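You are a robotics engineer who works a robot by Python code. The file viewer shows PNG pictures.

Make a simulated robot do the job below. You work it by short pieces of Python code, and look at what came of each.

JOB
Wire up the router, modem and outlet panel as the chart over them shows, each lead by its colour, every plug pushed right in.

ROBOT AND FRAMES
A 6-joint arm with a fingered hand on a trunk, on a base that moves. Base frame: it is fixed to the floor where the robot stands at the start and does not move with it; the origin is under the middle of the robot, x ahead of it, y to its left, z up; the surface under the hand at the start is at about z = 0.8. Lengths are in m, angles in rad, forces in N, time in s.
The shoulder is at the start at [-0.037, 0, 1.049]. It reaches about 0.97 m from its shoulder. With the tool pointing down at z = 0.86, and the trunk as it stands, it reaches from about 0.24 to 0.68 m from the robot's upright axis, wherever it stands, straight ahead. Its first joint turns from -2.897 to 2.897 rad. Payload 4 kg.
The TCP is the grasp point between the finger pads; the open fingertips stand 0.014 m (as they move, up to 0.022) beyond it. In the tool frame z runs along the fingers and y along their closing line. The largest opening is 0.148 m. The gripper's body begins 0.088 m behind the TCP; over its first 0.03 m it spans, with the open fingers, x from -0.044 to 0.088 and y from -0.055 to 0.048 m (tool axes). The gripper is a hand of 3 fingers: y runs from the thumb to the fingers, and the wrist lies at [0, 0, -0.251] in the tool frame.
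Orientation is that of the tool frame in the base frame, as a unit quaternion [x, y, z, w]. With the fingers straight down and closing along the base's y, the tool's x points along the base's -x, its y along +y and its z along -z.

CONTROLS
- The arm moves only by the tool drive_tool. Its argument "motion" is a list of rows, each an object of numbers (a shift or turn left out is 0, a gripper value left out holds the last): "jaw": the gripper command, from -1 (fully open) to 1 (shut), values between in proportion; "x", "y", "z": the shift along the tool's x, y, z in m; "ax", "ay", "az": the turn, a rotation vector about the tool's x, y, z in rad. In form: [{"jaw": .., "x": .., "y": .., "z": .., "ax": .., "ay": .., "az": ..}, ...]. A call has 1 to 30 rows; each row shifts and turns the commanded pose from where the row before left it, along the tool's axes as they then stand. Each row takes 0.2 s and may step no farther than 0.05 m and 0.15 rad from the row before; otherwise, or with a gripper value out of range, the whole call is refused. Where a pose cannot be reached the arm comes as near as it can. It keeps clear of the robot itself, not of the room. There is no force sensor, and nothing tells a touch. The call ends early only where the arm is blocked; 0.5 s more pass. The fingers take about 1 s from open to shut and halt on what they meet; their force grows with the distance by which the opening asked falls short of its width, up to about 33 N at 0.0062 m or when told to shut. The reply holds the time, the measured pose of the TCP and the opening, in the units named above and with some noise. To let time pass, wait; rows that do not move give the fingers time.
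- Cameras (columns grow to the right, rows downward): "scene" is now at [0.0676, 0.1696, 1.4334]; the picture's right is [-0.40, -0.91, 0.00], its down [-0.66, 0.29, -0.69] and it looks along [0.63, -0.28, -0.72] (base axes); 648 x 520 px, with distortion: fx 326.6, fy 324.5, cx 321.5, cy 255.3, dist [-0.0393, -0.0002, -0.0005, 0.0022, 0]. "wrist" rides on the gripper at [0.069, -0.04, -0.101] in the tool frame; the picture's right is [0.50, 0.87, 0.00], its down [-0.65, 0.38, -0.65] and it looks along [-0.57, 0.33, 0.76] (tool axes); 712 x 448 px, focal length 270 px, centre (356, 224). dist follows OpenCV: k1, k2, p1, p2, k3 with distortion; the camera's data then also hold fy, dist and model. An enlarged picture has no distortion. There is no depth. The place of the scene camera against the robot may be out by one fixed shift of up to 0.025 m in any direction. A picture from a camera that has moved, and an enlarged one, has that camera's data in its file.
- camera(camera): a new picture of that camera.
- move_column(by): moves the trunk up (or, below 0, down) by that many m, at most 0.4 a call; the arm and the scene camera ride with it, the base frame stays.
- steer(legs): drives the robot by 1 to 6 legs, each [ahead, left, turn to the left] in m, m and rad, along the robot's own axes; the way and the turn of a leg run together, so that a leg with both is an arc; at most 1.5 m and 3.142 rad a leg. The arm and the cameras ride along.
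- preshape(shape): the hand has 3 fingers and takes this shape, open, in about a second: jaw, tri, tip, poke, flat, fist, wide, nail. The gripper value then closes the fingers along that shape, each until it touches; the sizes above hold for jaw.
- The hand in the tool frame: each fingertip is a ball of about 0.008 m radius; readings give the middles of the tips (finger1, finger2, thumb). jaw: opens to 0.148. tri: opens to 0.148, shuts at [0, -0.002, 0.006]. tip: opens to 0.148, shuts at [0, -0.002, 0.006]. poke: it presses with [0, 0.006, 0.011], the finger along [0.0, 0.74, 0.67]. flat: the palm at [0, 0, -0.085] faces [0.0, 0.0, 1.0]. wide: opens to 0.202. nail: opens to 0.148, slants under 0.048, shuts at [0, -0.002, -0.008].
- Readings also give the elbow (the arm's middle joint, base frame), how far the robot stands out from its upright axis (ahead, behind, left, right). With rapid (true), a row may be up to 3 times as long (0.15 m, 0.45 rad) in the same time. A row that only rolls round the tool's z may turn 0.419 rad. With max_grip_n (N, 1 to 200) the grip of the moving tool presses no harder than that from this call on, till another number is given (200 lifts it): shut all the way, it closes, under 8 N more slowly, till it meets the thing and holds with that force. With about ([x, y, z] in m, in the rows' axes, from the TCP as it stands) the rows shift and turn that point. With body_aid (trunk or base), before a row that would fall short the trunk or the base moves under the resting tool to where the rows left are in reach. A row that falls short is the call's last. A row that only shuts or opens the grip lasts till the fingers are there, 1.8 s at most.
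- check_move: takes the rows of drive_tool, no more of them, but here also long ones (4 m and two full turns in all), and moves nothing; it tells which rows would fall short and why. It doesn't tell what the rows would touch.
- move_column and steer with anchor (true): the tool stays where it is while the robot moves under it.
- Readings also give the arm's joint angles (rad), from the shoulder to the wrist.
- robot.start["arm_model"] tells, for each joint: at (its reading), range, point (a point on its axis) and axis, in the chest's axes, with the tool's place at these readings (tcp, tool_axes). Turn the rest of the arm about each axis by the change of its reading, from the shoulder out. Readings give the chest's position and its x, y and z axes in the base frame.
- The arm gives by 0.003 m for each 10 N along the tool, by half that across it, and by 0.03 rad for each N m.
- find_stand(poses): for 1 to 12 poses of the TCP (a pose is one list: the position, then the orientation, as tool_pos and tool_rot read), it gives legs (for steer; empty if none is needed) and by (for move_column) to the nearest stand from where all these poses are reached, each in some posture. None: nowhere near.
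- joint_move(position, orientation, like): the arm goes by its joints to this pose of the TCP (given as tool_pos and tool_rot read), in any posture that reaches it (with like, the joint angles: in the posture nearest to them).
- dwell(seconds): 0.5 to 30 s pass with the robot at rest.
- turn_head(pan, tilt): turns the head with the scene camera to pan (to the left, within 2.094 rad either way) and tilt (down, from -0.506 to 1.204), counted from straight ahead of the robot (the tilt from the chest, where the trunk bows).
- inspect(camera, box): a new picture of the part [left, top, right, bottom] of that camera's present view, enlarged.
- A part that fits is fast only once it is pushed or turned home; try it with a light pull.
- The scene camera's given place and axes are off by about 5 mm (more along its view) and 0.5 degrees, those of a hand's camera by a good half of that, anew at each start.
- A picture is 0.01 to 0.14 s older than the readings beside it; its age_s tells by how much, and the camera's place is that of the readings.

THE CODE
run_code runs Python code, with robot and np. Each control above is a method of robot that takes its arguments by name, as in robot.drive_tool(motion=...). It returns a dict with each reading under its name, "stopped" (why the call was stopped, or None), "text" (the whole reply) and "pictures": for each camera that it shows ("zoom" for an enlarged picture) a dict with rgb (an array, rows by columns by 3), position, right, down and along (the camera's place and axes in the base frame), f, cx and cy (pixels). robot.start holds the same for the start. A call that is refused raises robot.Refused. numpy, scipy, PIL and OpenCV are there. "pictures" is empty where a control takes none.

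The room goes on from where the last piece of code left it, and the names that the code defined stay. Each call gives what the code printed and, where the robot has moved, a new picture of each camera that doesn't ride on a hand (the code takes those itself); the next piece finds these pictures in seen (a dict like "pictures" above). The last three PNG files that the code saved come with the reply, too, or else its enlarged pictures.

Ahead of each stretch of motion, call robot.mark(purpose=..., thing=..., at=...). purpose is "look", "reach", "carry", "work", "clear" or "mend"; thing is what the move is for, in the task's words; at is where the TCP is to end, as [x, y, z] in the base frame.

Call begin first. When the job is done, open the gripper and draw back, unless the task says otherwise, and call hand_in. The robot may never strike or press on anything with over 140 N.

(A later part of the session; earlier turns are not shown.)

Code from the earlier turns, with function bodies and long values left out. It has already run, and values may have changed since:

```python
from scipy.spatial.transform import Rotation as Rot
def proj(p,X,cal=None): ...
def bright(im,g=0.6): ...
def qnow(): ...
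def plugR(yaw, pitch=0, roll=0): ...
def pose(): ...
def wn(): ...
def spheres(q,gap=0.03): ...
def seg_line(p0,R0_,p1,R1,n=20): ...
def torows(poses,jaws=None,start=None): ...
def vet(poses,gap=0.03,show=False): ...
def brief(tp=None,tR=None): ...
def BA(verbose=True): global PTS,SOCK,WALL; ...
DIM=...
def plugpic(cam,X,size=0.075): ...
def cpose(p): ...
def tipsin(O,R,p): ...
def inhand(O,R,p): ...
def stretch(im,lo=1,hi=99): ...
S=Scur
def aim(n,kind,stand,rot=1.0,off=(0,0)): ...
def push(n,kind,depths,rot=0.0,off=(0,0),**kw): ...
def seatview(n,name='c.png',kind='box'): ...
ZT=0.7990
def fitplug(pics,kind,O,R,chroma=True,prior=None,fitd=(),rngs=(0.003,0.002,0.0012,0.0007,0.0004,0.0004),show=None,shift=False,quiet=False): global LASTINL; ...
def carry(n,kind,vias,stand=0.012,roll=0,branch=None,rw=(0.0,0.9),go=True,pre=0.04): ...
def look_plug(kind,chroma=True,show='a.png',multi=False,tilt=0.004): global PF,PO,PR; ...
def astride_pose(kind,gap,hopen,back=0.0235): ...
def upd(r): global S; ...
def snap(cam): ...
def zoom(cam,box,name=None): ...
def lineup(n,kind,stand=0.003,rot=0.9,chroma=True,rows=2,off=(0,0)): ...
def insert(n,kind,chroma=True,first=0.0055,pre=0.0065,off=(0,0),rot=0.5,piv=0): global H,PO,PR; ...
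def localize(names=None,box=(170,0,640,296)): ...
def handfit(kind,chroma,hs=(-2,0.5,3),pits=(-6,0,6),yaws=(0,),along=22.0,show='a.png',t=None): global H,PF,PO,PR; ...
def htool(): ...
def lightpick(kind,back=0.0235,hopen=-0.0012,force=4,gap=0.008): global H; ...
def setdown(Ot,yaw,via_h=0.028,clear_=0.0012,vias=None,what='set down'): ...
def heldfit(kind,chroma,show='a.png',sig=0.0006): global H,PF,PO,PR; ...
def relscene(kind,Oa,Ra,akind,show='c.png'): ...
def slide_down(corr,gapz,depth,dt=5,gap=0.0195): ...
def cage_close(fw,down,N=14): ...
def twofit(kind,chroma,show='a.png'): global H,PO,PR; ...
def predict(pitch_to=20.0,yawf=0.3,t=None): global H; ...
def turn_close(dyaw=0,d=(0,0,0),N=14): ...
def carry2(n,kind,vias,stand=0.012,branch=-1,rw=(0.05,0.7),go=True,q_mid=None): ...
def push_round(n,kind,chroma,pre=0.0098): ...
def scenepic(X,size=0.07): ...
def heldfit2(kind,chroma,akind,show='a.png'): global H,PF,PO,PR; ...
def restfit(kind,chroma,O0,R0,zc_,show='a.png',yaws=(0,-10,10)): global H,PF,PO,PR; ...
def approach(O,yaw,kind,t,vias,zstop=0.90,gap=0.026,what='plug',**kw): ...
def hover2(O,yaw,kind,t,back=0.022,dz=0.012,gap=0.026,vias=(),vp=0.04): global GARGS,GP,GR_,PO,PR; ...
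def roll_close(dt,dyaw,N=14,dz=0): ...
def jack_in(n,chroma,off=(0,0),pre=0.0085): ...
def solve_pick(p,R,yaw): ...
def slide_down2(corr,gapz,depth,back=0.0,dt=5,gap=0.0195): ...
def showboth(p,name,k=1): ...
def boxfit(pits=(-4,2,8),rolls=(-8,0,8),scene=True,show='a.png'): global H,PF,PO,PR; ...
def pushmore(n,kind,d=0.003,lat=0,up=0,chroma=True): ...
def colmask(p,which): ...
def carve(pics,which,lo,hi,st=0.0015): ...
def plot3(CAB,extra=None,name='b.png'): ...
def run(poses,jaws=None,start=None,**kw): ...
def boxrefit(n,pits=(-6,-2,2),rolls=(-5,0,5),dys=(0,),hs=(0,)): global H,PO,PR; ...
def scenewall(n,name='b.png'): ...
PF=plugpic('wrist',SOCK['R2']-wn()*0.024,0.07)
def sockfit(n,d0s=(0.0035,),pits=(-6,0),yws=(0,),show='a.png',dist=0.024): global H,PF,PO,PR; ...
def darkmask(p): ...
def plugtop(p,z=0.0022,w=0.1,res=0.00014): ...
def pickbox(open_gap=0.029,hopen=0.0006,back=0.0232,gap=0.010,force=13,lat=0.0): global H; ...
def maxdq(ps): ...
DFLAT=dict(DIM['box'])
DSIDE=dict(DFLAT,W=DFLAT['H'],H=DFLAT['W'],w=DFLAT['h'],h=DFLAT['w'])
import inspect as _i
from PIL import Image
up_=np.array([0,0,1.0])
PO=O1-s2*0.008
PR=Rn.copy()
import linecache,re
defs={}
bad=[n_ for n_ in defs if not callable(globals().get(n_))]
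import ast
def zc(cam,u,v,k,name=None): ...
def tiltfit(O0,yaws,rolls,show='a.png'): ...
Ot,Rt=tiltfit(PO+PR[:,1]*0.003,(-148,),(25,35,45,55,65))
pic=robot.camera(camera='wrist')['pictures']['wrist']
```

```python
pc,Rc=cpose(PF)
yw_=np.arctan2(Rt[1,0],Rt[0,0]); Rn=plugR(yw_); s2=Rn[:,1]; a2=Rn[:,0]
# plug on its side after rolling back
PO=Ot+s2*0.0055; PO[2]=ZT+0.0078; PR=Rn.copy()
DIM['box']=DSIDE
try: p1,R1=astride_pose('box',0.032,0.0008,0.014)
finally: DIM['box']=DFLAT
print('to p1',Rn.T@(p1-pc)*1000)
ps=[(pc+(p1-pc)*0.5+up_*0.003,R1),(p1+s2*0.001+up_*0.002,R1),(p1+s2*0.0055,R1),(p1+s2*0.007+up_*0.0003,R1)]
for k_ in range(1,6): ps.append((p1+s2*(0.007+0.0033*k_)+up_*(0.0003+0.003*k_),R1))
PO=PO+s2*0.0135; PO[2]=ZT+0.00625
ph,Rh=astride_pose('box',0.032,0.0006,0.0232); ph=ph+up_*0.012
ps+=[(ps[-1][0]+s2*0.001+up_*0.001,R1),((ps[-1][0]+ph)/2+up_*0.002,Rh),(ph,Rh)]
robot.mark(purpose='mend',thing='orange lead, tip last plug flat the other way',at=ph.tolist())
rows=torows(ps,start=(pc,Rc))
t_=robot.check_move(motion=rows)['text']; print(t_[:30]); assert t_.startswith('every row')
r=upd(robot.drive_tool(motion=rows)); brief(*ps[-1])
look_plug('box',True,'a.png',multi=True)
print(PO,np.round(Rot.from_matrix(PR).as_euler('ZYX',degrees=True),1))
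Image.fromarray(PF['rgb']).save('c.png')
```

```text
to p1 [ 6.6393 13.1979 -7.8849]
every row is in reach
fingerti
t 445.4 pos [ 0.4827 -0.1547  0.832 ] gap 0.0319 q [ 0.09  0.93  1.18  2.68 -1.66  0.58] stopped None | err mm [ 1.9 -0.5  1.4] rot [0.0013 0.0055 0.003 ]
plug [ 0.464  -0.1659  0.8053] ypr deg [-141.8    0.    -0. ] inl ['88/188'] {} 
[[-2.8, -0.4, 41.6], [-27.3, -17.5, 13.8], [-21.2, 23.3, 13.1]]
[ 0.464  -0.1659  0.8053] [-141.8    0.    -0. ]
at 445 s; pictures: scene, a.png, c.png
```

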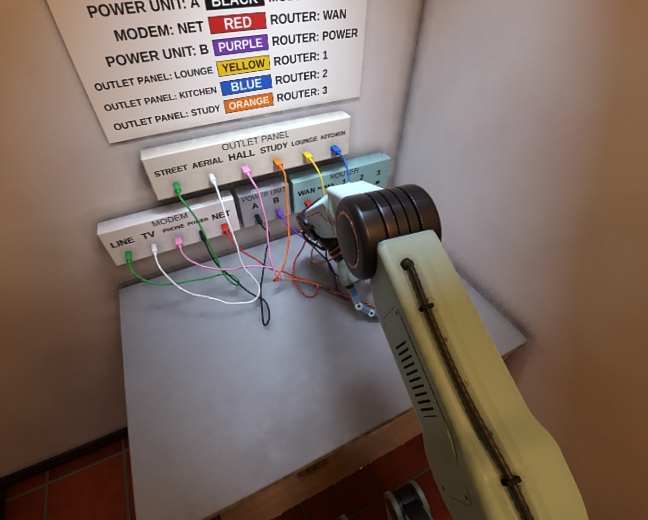

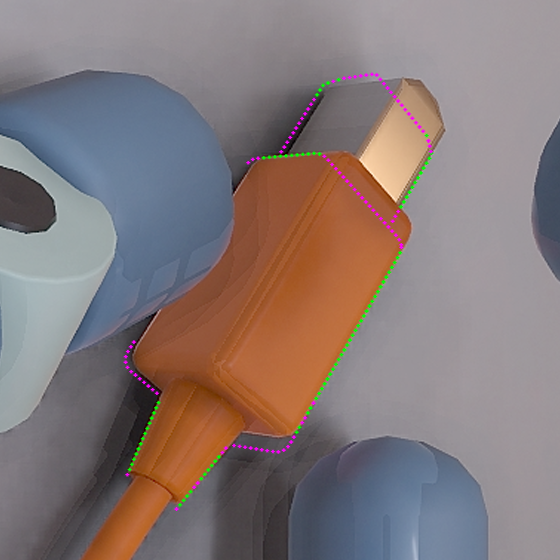

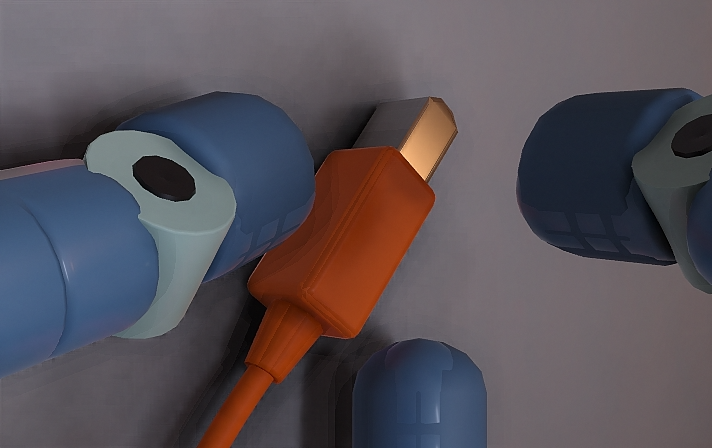

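```python
DIM['box']=DSIDE
try:
    PO[2]=ZT+0.0078
    look_plug('box',True,'a.png',multi=True)
finally:
    DIM['box']=DFLAT
print('moved (Ot frame)',Rn.T@(PO-Ot)*1000, 'centre',Rn.T@((PO-PR[:,0]*0.014)-(Ot-a2*0.014))*1000)
print(wn())
pic=robot.camera(camera='wrist')['pictures']['wrist']
Image.fromarray(pic['rgb']).save('b.png')
zc('scene',320,270,3,'c.png');
```

```text
plug [ 0.4639 -0.1669  0.8069] ypr deg [-142.1   -0.     0.1] inl ['131/184'] {} 
[[-3.4, -1.0, 39.9], [-27.9, -18.3, 12.2], [-22.0, 22.5, 11.4]]
moved (Ot frame) [-1.1476 21.7035 -2.158 ] centre [-1.0075 19.7281 -2.166 ]
[0.9983 0.0583 0.    ]
at 445 s; pictures: a.png, b.png
```

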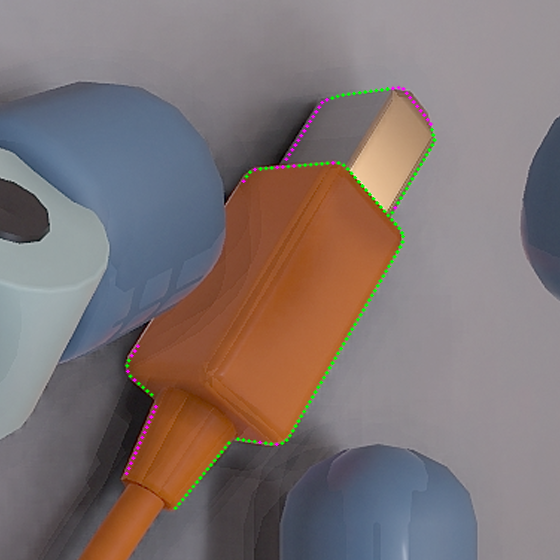

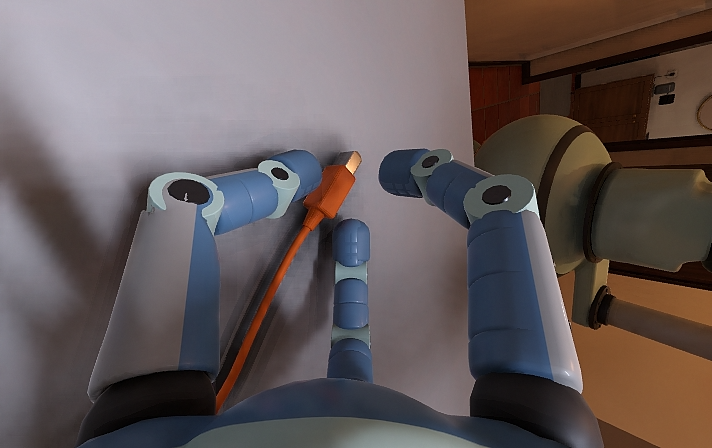

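```python
pc,Rc=cpose(PF)
DIM['box']=DSIDE
try: p0_,R1=astride_pose('box',0.032,0.0,0.0135)
finally: DIM['box']=DFLAT
Rn=plugR(np.arctan2(PR[1,0],PR[0,0])); s2=Rn[:,1]; a2=Rn[:,0]; Oside=PO.copy()
def at_(x,z): 
    p=p0_-s2*(20.4+x)*0.001; p=p.copy(); p[2]+= (ZT+z*0.001)-Oside[2]; return (p,R1)
ps=[at_(x_,z_) for x_,z_ in [(-18,14),(-15,12.7),(-13.5,13.2),(-11,15.5),(-7,17.8),(-3,19.0),(1,19.6),(5,19.8),(9,19.8)]]
robot.mark(purpose='mend',thing='orange lead, roll last plug onto its flat side',at=ps[-1][0].tolist())
rows=torows(ps,start=(pc,Rc))
t_=robot.check_move(motion=rows)['text']; assert t_.startswith('every row')
r=upd(robot.drive_tool(motion=rows)); brief(*ps[-1])
PO=Oside-s2*0.015; PO[2]=ZT+0.00625; PR=Rn.copy()
look_plug('box',True,'a.png',multi=True)
Image.fromarray(PF['rgb']).save('c.png')
zc('scene',355,315,6,'b.png');
```

```text
t 447.7 pos [ 0.4557 -0.1368  0.8314] gap 0.0325 q [ 0.02  0.82  1.42  2.62 -1.51  0.62] stopped None | err mm [-0.4 -1.  -0.2] rot [-0.0064 -0.0105 -0.0005]
plug [ 0.4525 -0.1506  0.8053] ypr deg [-144.6    0.     0. ] inl ['86/124'] {} 
[[8.3, -10.2, 42.6], [-13.0, -31.0, 14.8], [-14.6, 9.9, 15.1]]
at 448 s; pictures: scene, a.png, c.png
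```

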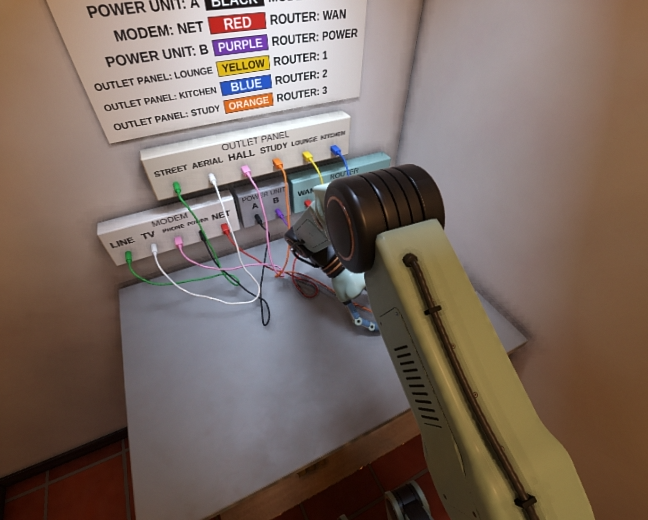

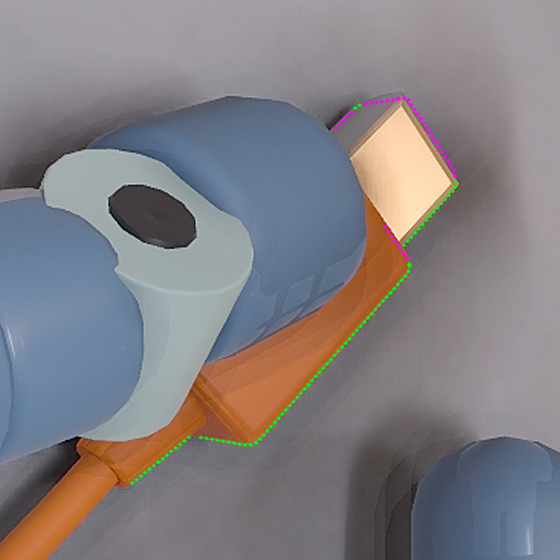

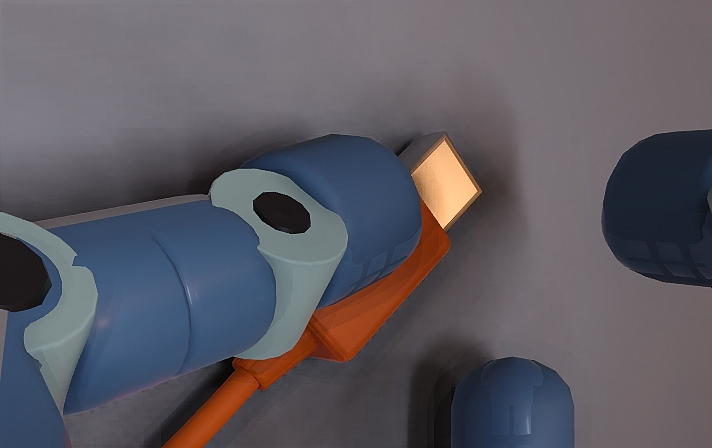

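```python
pc,Rc=cpose(PF)
ph,Rh=astride_pose('box',0.032,0.0006,0.0232); ph=ph+up_*0.009
m1=pc+(ph-pc)*0.6; m1[2]=pc[2]+0.0005
ps=[(m1,Rh),(ph,Rh)]
robot.mark(purpose='reach',thing='orange lead, last plug',at=(ph-up_*0.009).tolist())
r=upd(robot.drive_tool(motion=torows(ps,start=(pc,Rc)))); brief(*ps[-1])
look_plug('box',True,'a.png',multi=True)
print(PO,np.round(Rot.from_matrix(PR).as_euler('ZYX',degrees=True),1))
```

```text
t 448.6 pos [ 0.4712 -0.1372  0.8252] gap 0.0311 q [ 0.04  0.88  1.31  2.65 -1.57  0.59] stopped None | err mm [ 0.7  0.6 -2.4] rot [0.0093 0.0044 0.0043]
plug [ 0.4523 -0.1505  0.8054] ypr deg [-145.     0.1    0.1] inl ['97/188'] {} 
[[-2.5, -0.8, 35.7], [-24.3, -21.7, 8.2], [-24.6, 20.4, 6.7]]
[ 0.4523 -0.1505  0.8054] [-145.     0.1    0.1]
at 449 s; pictures: scene, a.png
```

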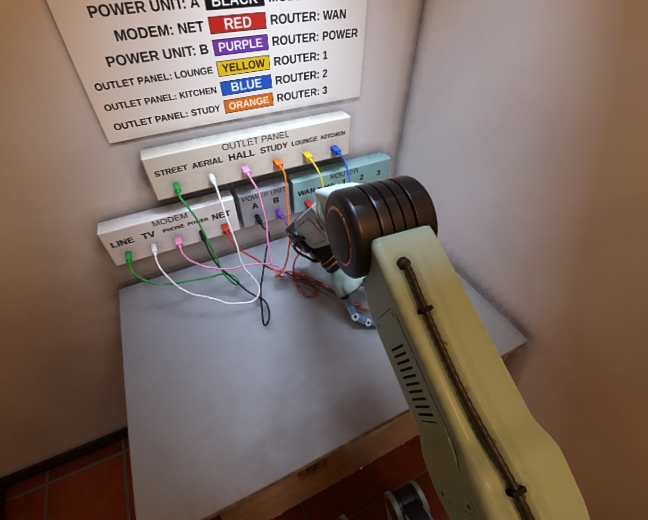

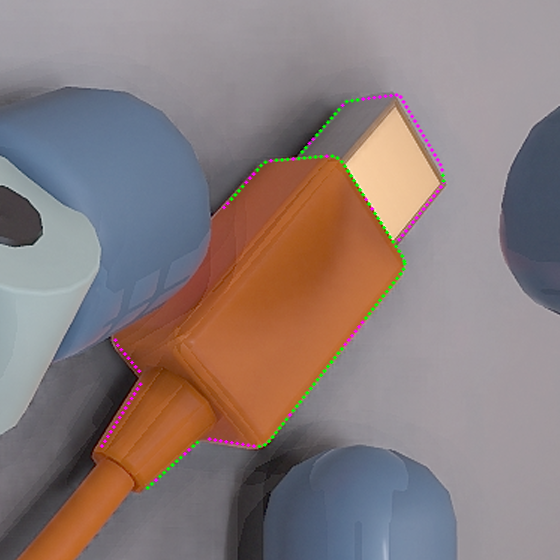

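```python
robot.mark(purpose='reach',thing='orange lead, grip last plug',at=(ph-up_*0.009).tolist())
pickbox(open_gap=0.031)
```

```text
t 450.2 pos [ 0.4711 -0.1392  0.8178] gap 0.0188 q [ 0.04  0.89  1.3   2.64 -1.56  0.61] stopped None | err mm [ 0.7 -1.3 -0.7] rot [-0.002  -0.0008  0.004 ]
(array([0.0069, 0.0149, 0.0143]), [0.0013, 0.0037, 0.0053]) [0.0004 0.0004 0.0001]
plug [ 0.4528 -0.15    0.8064] ypr deg [-144.     2.5   -5.2] inl ['83/121'] {} 
tips in plug [[-17.1, -1.2, 15.4], [-22.3, -13.5, 2.9], [-21.7, 13.3, 3.0]] in-hand ypr [ 0.8  2.5 -5.4]
[ 0.4528 -0.15    0.8064] [-144.     2.5   -5.2] [-21.24   0.91   1.57]
at 450 s; pictures: scene, a.png
```

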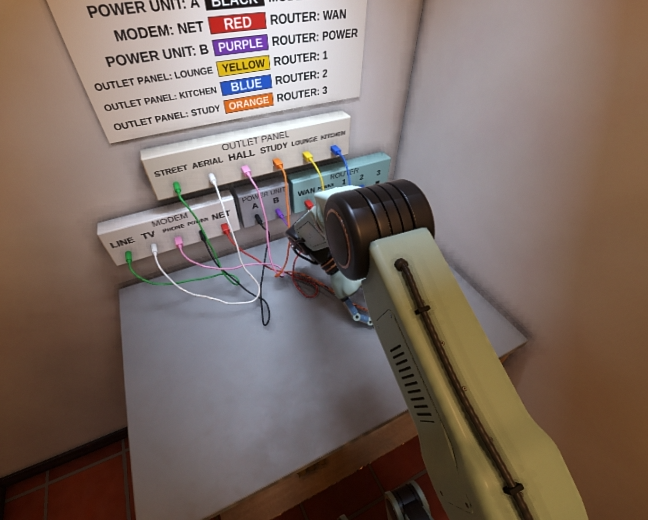

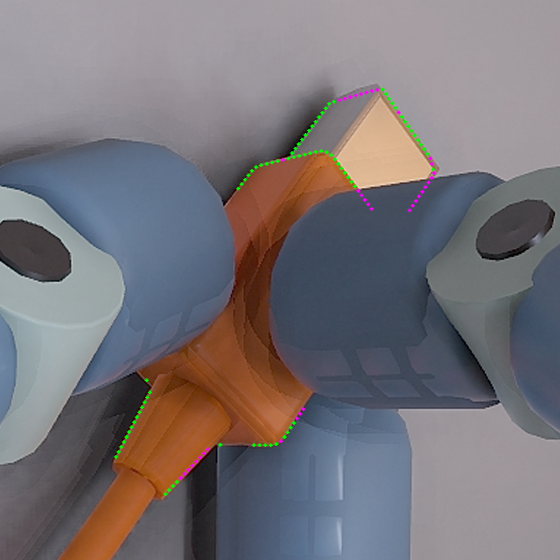

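```python
yaw_=np.arctan2(PR[1,0],PR[0,0]); Rg=plugR(yaw_,np.radians(2),0); piv=PO-PR[:,0]*0.022
H=inhand(piv+Rg[:,0]*0.022,Rg,PF)
vi=[[0.474,-0.143,0.86],[0.53,-0.20,0.93],[0.65,-0.28,0.95]]
for r0,r1 in [(0.04,0.88),(0.08,0.85),(0.04,0.8),(0.12,0.88),(0.02,0.75)]:
    print(r0,r1); ps=carry('R3','box',vi,stand=0.012,branch=1,rw=(r0,r1),pre=0.035,go=False)
z=zc('scene',290,270,3.5,'c.png')
```

```text
0.04 0.88
rows 22 maxdq 0.13 ikerr 0.0000 limit 0.22 q_end [ 0.54  0.79  1.19  1.38  0.53 -0.58] {'table': (0.017, 'tip', 0), 'wall': (0.07, 'tip', 21), 'right': (0.02, 'wrist', 21), 'low': (0.025, 'tip', 21), 'up': (0.086, 'cam', 21)}
0.08 0.85
rows 23 maxdq 0.14 ikerr 0.0000 limit 0.22 q_end [ 0.54  0.79  1.19  1.38  0.53 -0.58] {'table': (0.017, 'tip', 0), 'wall': (0.07, 'tip', 22), 'right': (0.02, 'wrist', 22), 'low': (0.025, 'tip', 22), 'up': (0.086, 'cam', 22)}
0.04 0.8
rows 23 maxdq 0.16 ikerr 0.0000 limit 0.22 q_end [ 0.54  0.79  1.19  1.38  0.53 -0.58] {'table': (0.016, 'tip', 0), 'wall': (0.07, 'tip', 22), 'right': (0.02, 'wrist', 22), 'low': (0.025, 'tip', 22), 'up': (0.086, 'cam', 22)}
0.12 0.88
rows 23 maxdq 0.20 ikerr 0.0000 limit 0.22 q_end [ 0.54  0.79  1.19  1.38  0.53 -0.58] {'table': (0.017, 'tip', 0), 'wall': (0.07, 'tip', 22), 'right': (0.02, 'wrist', 22), 'low': (0.025, 'tip', 22), 'up': (0.086, 'cam', 22)}
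0.02 0.75
rows 23 maxdq 0.24 ikerr 0.0000 limit 0.23 q_end [ 0.54  0.79  1.19  1.38  0.53 -0.58] {'table': (0.014, 'tip', 0), 'wall': (0.07, 'tip', 22), 'right': (0.02, 'wrist', 22), 'low': (0.025, 'tip', 22), 'up': (0.086, 'cam', 22)}
at 450 s; pictures: 2977_zoom.png
```

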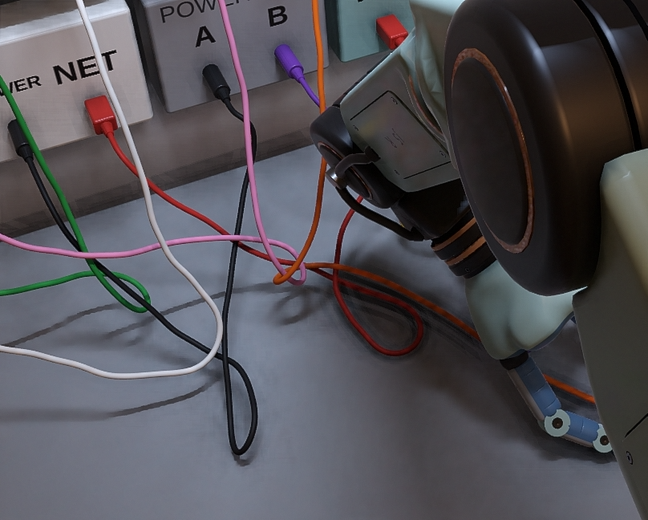

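```python
print(WALL, SOCK['R3'], SOCK['R2'])
print([k for k in defs])
sp=snap('scene')
img=sp['rgb'].copy()
import cv2
big=cv2.resize(img,None,fx=2,fy=2,interpolation=cv2.INTER_CUBIC)
Rw=plugR(WALL[4])
def wpt(x,y,z): return np.array([WALL[0],0,0])+Rw@np.array([x,y,z])
for x_ in np.linspace(0.045,-0.5,25):
    u,v=proj(sp,wpt(x_,-0.392,ZT)); cv2.circle(big,(int(u*2),int(v*2)),2,(0,255,0),-1)
for z_ in np.linspace(ZT,1.4,25):
    u,v=proj(sp,wpt(0.045,-0.392,z_)); cv2.circle(big,(int(u*2),int(v*2)),2,(0,255,0),-1)
for n_,X,r_ in spheres(qnow(),0.014):
    u,v=proj(sp,X); d_=(X-sp['position'])@sp['along']; cv2.circle(big,(int(u*2),int(v*2)),int(2*sp['f']*r_/d_),(255,255,0),1)
Image.fromarray(big).save('a.png')
```

```text
[0.8003 0.8006 0.9249 1.0646 0.0584 0.7987] [ 0.8184 -0.3096  0.9249] [ 0.8151 -0.2539  0.9249]
['save', 'zoom', 'zc', 'ray', 'tri', 'blob', 'add', 'campose', 'proj', 'cray', 'onz', 'BA', 'ortho', 'grid', 'bright', 'look_at', 'chest', 'fk', 'ik', 'qnow', 'plugR', 'graspR', 'onface', 'upd', 'pose', 'jaw', 'wn', 'spheres', 'boxd', 'clear', 'ik_pos', 'seg_line', 'seg_free', 'resample', 'torows', 'vet', 'brief', 'run', 'snap', 'findsock', 'scan', 'gkey', 'grasp_pose', 'solve_pick', 'totool', 'fingerpt', 'rbox', 'parts', 'fingermask', 'inhull', 'contour', 'edges', 'fitplug', 'plugpic', 'flat', 'cpose', 'tips', 'shift', 'tipsin', 'inhand', 'fromhand', 'logstate', 'overlay', 'ins_pose', 'branches', 'stretch', 'pinchprior', 'localize', 'rel', 'measure', 'aim', 'facept', 'gray', 'sof', 'build_patches', 'labels', 'sockrect', 'push', 'depth_now', 'seatview', 'release', 'checkseat', 'nopin', 'table_prior', 'find_on_table', 'topview', 'hover', 'look_plug', 'descend', 'grab', 'regrip_fit', 'astride', 'tipsnow', 'carry', 'sockpoly', 'polish', 'home', 'sink', 'pinch',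 'loose', 'preload', 'seatfit', 'multifit', 'astride_pose', 'fixpose', 'lineup', 'insert', 'pick', 'lift_label', 'stopcost', 'pinfit', 'wview', 'wtop', 'outline', 'handfit', 'htool', 'hangfit', 'cage_pose', 'lightpick', 'over_anvil', 'restfit', 'setdown', 'heldfit', 'relscene', 'slide_down', 'cage_close', 'twofit', 'predict', 'push_round', 'turn_close', 'carry2', 'scenepic', 'heldfit2', 'approach', 'hover2', 'roll_close', 'jack_in', 'slide_down2', 'pickbox', 'colmask', 'showboth', 'boxfit', 'pushmore', 'carve', 'plot3', 'boxrefit', 'scenewall', 'sockfit', 'darkmask', 'plugtop', 'maxdq']
at 450 s; pictures: a.png
```

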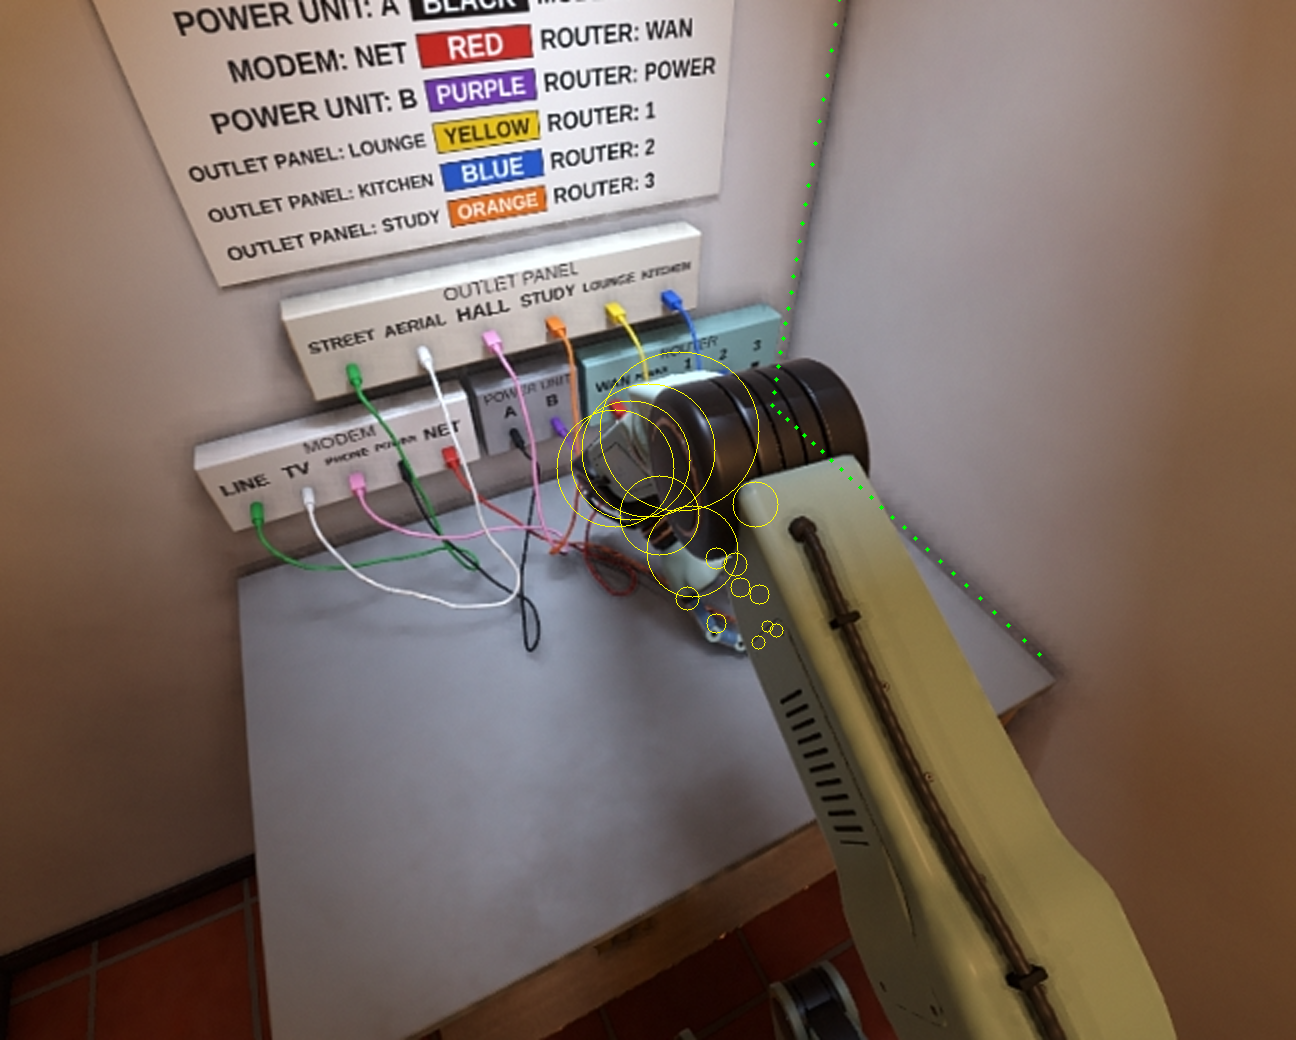

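```python
ps=carry('R3','box',vi,stand=0.012,branch=1,rw=(0.04,0.88),pre=0.035)
localize(); handfit('box',True,hs=(1,4),pits=(-8,-2,4,10),along=22.5); boxrefit('R3',pits=(-4,0,4))
print(S['finger_gap'] if 'finger_gap' in S else S.keys())
seatview('R3','c.png','box');
```

```text
rows 22 maxdq 0.13 ikerr 0.0000 limit 0.22 q_end [ 0.54  0.79  1.19  1.38  0.53 -0.58] {'table': (0.017, 'tip', 0), 'wall': (0.07, 'tip', 21), 'right': (0.02, 'wrist', 21), 'low': (0.025, 'tip', 21), 'up': (0.086, 'cam', 21)}
t 455.1 pos [ 0.7698 -0.3137  0.9335] gap 0.0188 q [ 0.54  0.79  1.19  1.36  0.53 -0.58] stopped None | err mm [-1.7 -2.4 -1.9] rot [-0.0025  0.0056 -0.0017]
reading-cam base [-0.4 -1.8 -1.2] tool [-2.   0.9  0.3] rot [1.2 0.  1.6]
(array([0.0036, 0.0151, 0.0152]), [-0.0005, 0.0044, 0.0041])
loc ['R3'] 2 [-0.02 -0.41  0.81  0.1  -0.17 -0.06] rms mm 0.04
plug [ 0.7915 -0.3131  0.9225] ypr deg [-2.5  2.8  3.3] inl ['65/114'] {} 
tips in plug [[-20.2, 0.8, 15.2], [-21.2, -13.0, 4.1], [-23.6, 13.3, 2.7]] in-hand ypr [-4.8  4.5  3.1]
54 tip vs R3 (in,left,up) mm [-14.29  -3.32  -3.02] ypr [-5.8  2.9  3.9]
52 tip vs R3 (in,left,up) mm [-14.29  -3.29  -2.97] ypr [-5.8  2.8  3.4]
51 tip vs R3 (in,left,up) mm [-14.3  -3.3  -3. ] ypr [-5.8  2.9  2.8]
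47 tip vs R3 (in,left,up) mm [-14.29  -3.29  -2.95] ypr [-5.8  2.7  3.8]
plug [ 0.7915 -0.3132  0.9225] ypr deg [-2.5  2.9  3.2] inl ['62/115'] {} 
[[-20.3, 0.8, 15.2], [-21.2, -13.0, 4.1], [-23.6, 13.3, 2.8]]
tip vs R3 (in,left,up) mm [-14.27  -3.31  -3.03] ypr [-5.8  2.9  3.2]
0.0188
at 456 s; pictures: scene, a.png, c.png
```

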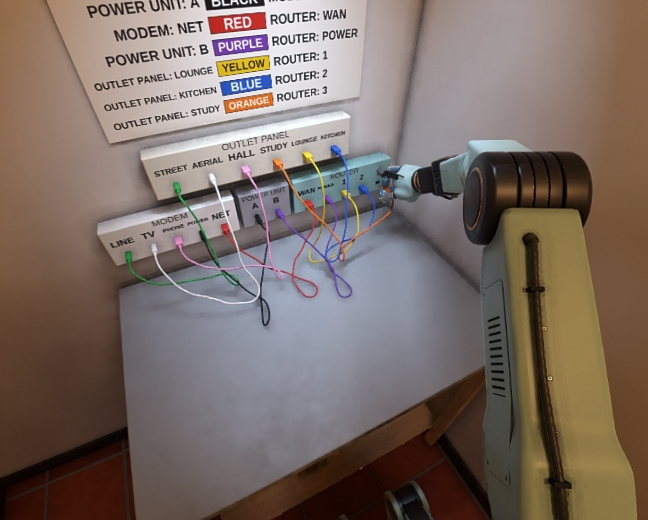

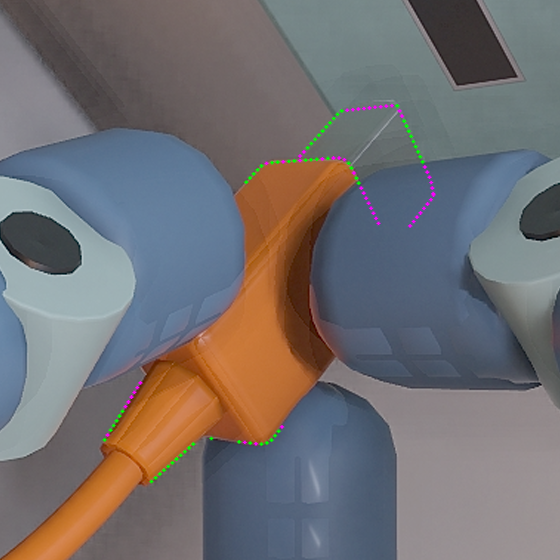

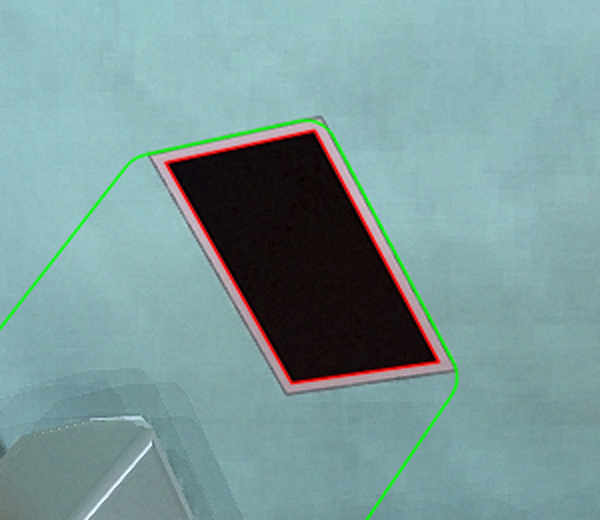

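```python
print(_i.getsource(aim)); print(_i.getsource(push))
st,tg=aim('R3','box',0.0035,0.9,(0,0))
vet(seg_line(*st,*tg,3)[1:],0.014)
sp=snap('scene')
z=zc('scene',440,170,3.5,'c.png'); im=z['rgb'].copy()
for n_,X,r_ in spheres(qnow(),0.014):
    u,v=proj(z,X); d_=(X-z['position'])@z['along']; cv2.circle(im,(int(u),int(v)),int(z['f']*r_/d_),(255,255,0),1)
Image.fromarray(im).save('a.png')
z=zc('scene',385,192,6,'c.png'); Image.fromarray(z['rgb']).save('b.png')
pic=robot.camera(camera='wrist')['pictures']['wrist']
im=cv2.resize(pic['rgb'],None,fx=1.5,fy=1.5,interpolation=cv2.INTER_CUBIC)
for yy,col in ((-0.392,(0,255,0)),(-0.41,(255,0,0))):
  for x_ in np.linspace(0.045,-0.3,25):
    X=wpt(x_,yy,ZT)
    if (X-pic['position'])@pic['along']>0.02: u,v=proj(pic,X); cv2.circle(im,(int(u*1.5),int(v*1.5)),2,col,-1)
  for z_ in np.linspace(ZT,1.1,25):
    X=wpt(0.045,yy,z_)
    if (X-pic['position'])@pic['along']>0.02: u,v=proj(pic,X); cv2.circle(im,(int(u*1.5),int(v*1.5)),2,col,-1)
Image.fromarray(im).save('c.png')
```

```text
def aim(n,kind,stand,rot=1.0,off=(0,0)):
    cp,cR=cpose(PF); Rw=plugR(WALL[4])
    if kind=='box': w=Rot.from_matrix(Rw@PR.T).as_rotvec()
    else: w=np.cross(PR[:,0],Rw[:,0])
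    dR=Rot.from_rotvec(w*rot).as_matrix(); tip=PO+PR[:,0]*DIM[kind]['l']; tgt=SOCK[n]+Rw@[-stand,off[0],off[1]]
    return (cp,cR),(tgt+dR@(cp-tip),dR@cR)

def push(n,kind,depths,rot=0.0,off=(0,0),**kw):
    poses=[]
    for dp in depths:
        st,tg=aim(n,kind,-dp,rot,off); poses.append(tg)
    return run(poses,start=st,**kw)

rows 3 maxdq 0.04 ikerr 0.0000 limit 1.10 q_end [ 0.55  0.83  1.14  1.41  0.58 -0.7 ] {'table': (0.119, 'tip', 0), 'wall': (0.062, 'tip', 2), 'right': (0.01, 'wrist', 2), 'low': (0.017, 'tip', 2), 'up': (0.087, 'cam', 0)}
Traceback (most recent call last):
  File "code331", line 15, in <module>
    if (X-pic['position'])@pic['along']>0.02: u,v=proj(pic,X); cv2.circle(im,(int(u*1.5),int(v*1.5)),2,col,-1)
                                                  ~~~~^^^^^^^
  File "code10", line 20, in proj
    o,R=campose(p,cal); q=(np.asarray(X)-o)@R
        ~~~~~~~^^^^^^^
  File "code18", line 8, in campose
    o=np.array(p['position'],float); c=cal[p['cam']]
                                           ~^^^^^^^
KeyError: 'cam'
at 456 s; pictures: a.png, b.png
```

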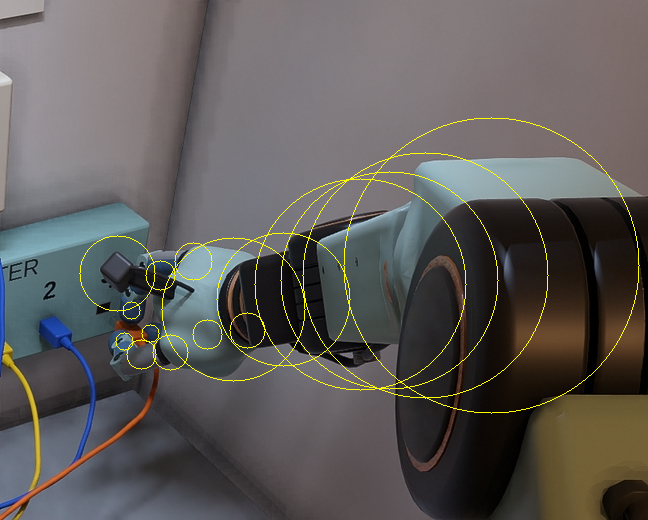

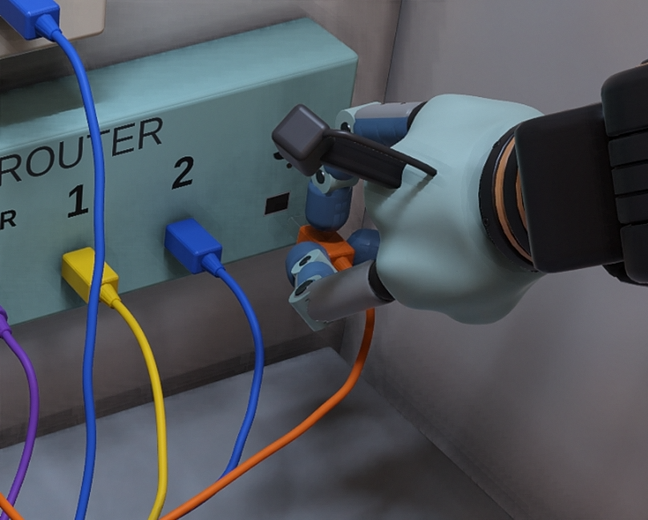

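```python
e=lineup('R3','box',stand=0.0035,rot=0.9)
boxrefit('R3',pits=(-3,0,3),rolls=(-4,0,4))
seatview('R3','c.png','box');
```

```text
t 456.6 pos [ 0.7799 -0.3128  0.9361] gap 0.0188 q [ 0.55  0.83  1.14  1.43  0.58 -0.72] stopped None | err mm [-0.3 -1.8 -0.9] rot [ 0.0041 -0.004  -0.0042]
(array([0.01  , 0.0175, 0.0141]), [0.0029, 0.0046, 0.0056])
loc [] 2 [ 0.44  0.68  0.24  0.03 -0.07  0.12] rms mm 0.02
plug [ 0.8033 -0.3117  0.9232] ypr deg [ 3.7 -1.8  1.3] inl ['79/100'] {} 
tip vs R3 (in,left,up) mm [-2.3  -1.13 -1.27] ypr [ 0.3 -1.8  1.3]
[[-14.5, 3.2, 20.3], [-23.2, -13.5, 5.0], [-23.4, 13.2, 3.5]]
83 tip vs R3 (in,left,up) mm [-2.34 -1.11 -1.23] ypr [ 0.3 -1.8  1.3]
82 tip vs R3 (in,left,up) mm [-2.32 -1.12 -1.25] ypr [ 0.3 -1.8  0.9]
80 tip vs R3 (in,left,up) mm [-2.29 -1.14 -1.28] ypr [ 0.3 -1.8  1.3]
80 tip vs R3 (in,left,up) mm [-2.33 -1.14 -1.26] ypr [ 0.2 -1.7  1.8]
plug [ 0.8032 -0.3116  0.9233] ypr deg [ 3.6 -1.7  1.7] inl ['82/99'] {} 
[[-14.5, 3.3, 20.2], [-23.1, -13.6, 4.9], [-23.4, 13.1, 3.3]]
tip vs R3 (in,left,up) mm [-2.37 -1.11 -1.21] ypr [ 0.2 -1.7  1.7]
at 457 s; pictures: scene, a.png, c.png
```

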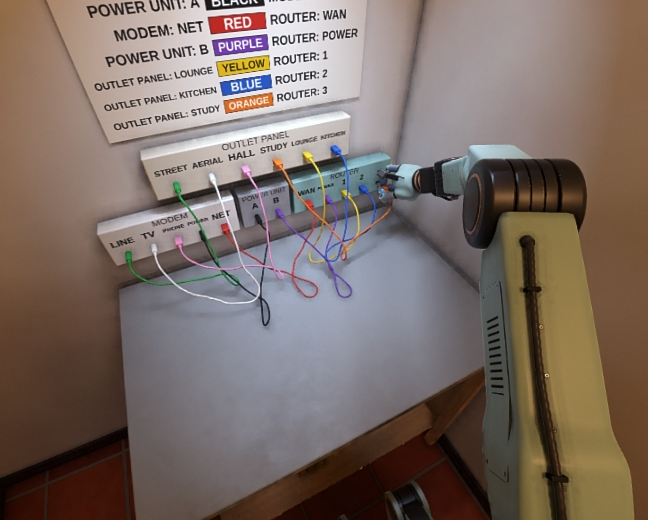

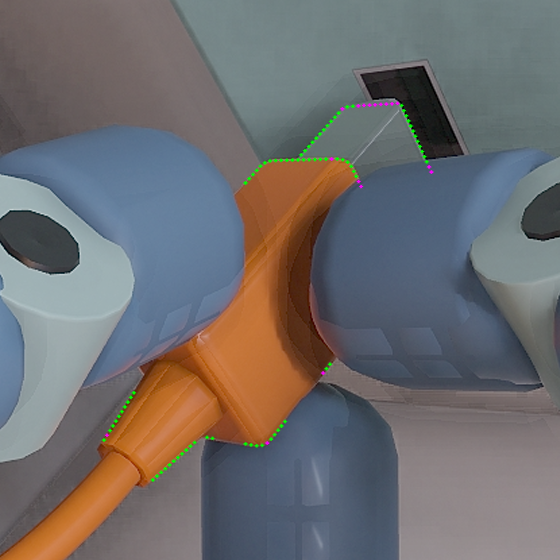

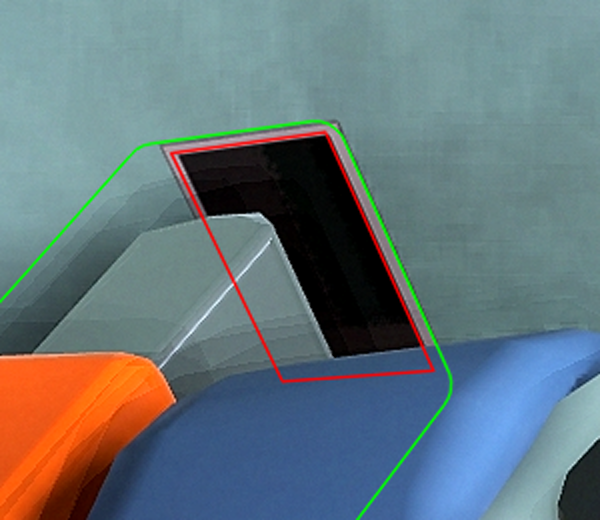

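```python
robot.mark(purpose='work',thing='orange lead, push plug into router 3',at=(pose()[0]+wn()*0.016).tolist())
print(insert('R3','box',rot=0.6,pre=0.0092))
```

```text
t 457.6 pos [ 0.7873 -0.3109  0.9387] gap 0.0186 q [ 0.54  0.84  1.1   1.35  0.56 -0.64] stopped None | err mm [-0.9 -1.5  0.5] rot [-0.0043  0.001   0.0018]
(array([0.009 , 0.0175, 0.0141]), [0.0027, 0.0046, 0.0056])
no landmarks seen
plug [ 0.8101 -0.3097  0.9244] ypr deg [ 3.6  1.  -0.9] inl ['55/68'] {} 
tip vs R3 (in,left,up) mm [ 4.61  0.42 -0.67] ypr [ 0.2  1.  -0.9]
t 458.5 pos [ 0.7984 -0.3104  0.939 ] gap 0.0185 q [ 0.53  0.87  1.02  1.27  0.57 -0.55] stopped None | err mm [-5.5 -0.5  0.3] rot [0.0043 0.0069 0.001 ]
(array([0.0009, 0.0155, 0.0141]), [-0.0034, 0.0044, 0.0039]) preload [ 0.0072  0.0015 -0.0014]
no landmarks seen
front face mm [ 0.19 -0.42 -0.65] ypr [ 6.1 -9.3  0.4] score 4
[ 0.0002 -0.0004 -0.0007]
at 459 s; pictures: scene, a.png, c.png, b.png
```

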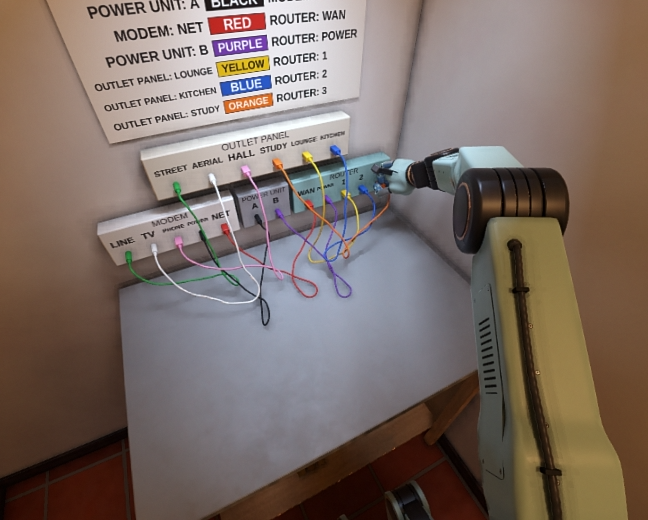

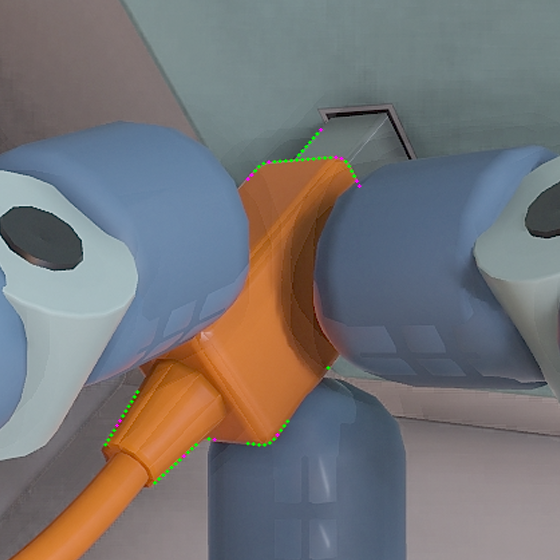

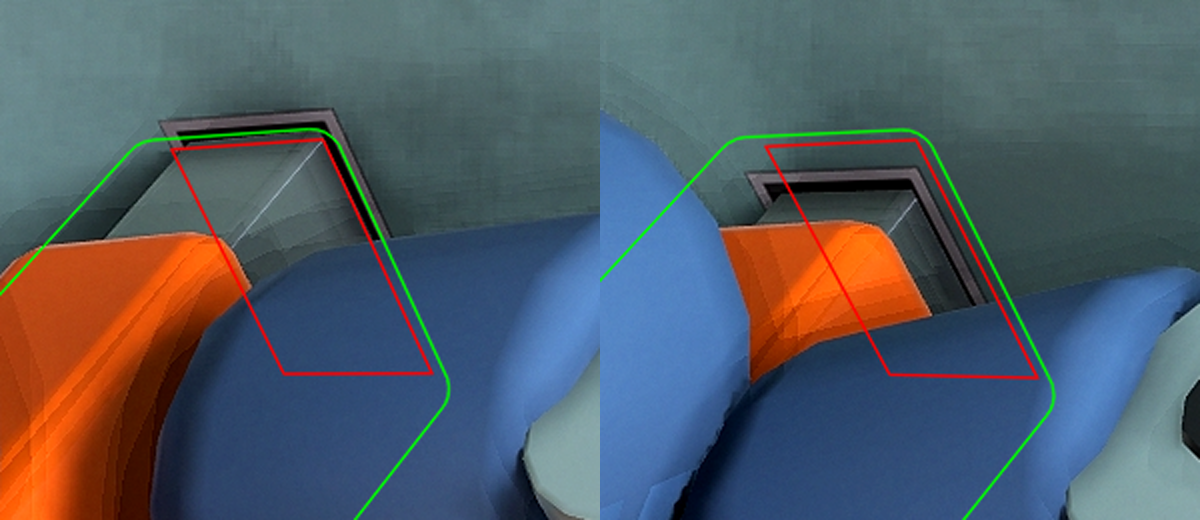

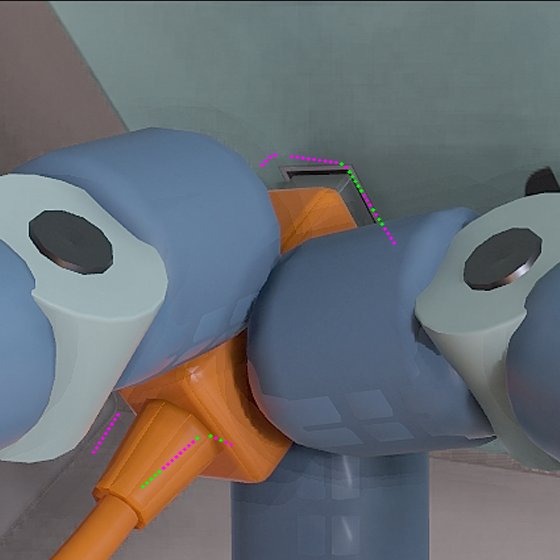

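```python
z=zc('scene',380,188,6,'c.png'); Image.fromarray(bright(z['rgb']) if False else z['rgb']).save('b.png')
pic=snap('wrist'); Image.fromarray(cv2.resize(pic['rgb'],None,fx=1.5,fy=1.5,interpolation=cv2.INTER_CUBIC)).save('c.png')
z=zc('wrist',335,185,4.5,'c.png'); Image.fromarray(cv2.resize(z['rgb'],None,fx=1.5,fy=1.5,interpolation=cv2.INTER_CUBIC)).save('a.png')
```

```text
at 459 s; pictures: b.png, c.png, a.png
```

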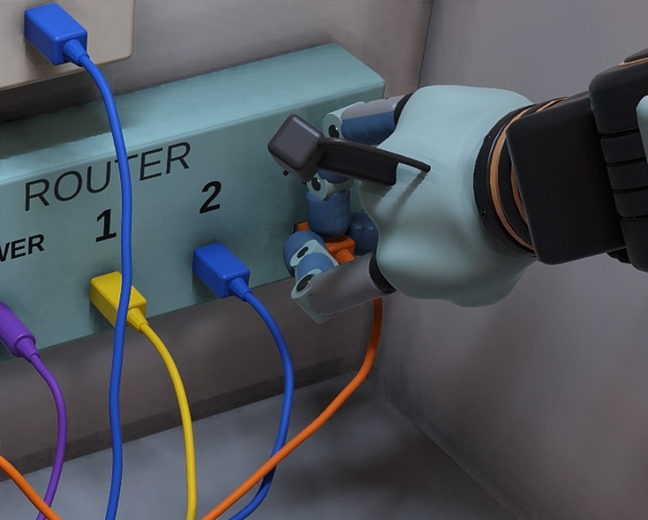

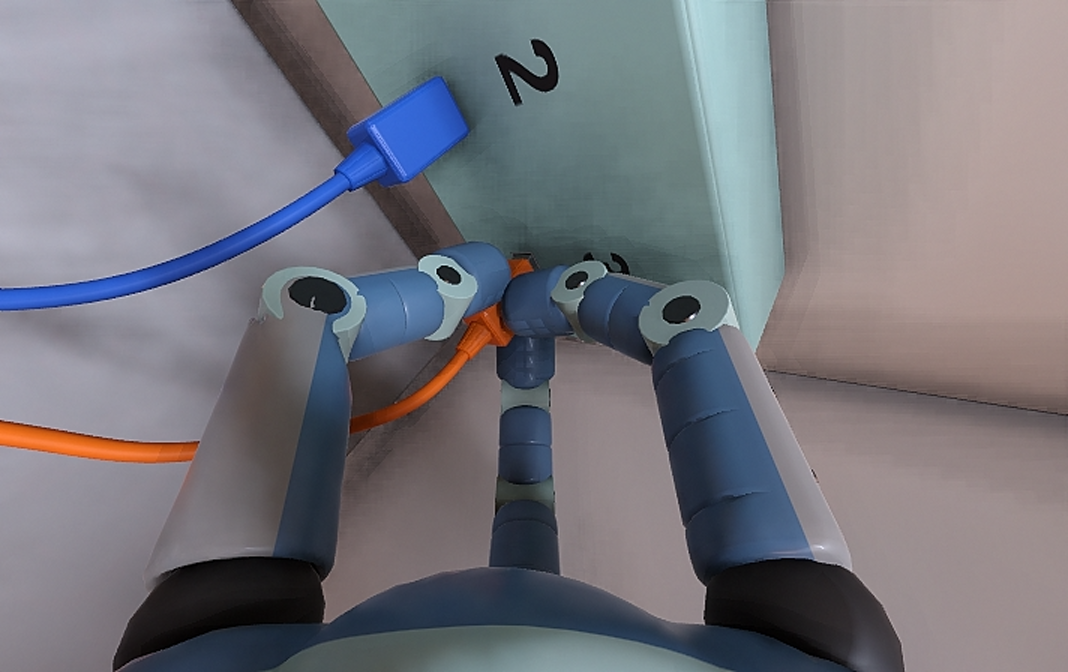

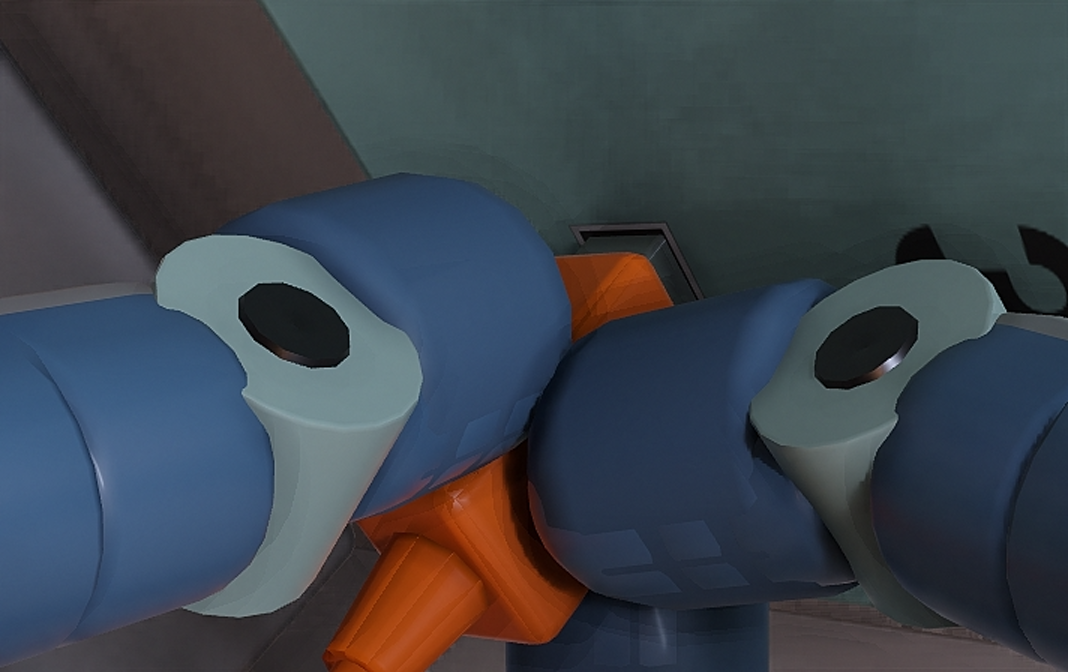

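```python
z6=zc('wrist',350,178,6,'c.png'); im=cv2.resize(stretch(z6['rgb'])[130:300,250:480],None,fx=4,fy=4,interpolation=cv2.INTER_CUBIC); Image.fromarray(im).save('a.png')
zb=plugpic('wrist',SOCK['R2']-wn()*0.015,0.06)
O_,R_,d_=fitplug([zb],'box',SOCK['R2']-wn()*0.0015,plugR(WALL[4]),prior=lambda O,R:np.r_[Rot.from_matrix(plugR(WALL[4]).T@R).as_rotvec()/0.02,(O-SOCK['R2'])/0.003],chroma=True,show='b.png',rngs=(0.003,0.002,0.0012,0.0007,0.0004,0.0004))
print((O_-SOCK['R2'])@plugR(WALL[4])*1000)
```

```text
plug [ 0.8139 -0.2548  0.9249] ypr deg [3.4 0.6 1. ] inl ['143/167'] {} 
[-1.3447 -0.788   0.0226]
at 459 s; pictures: a.png, b.png
```

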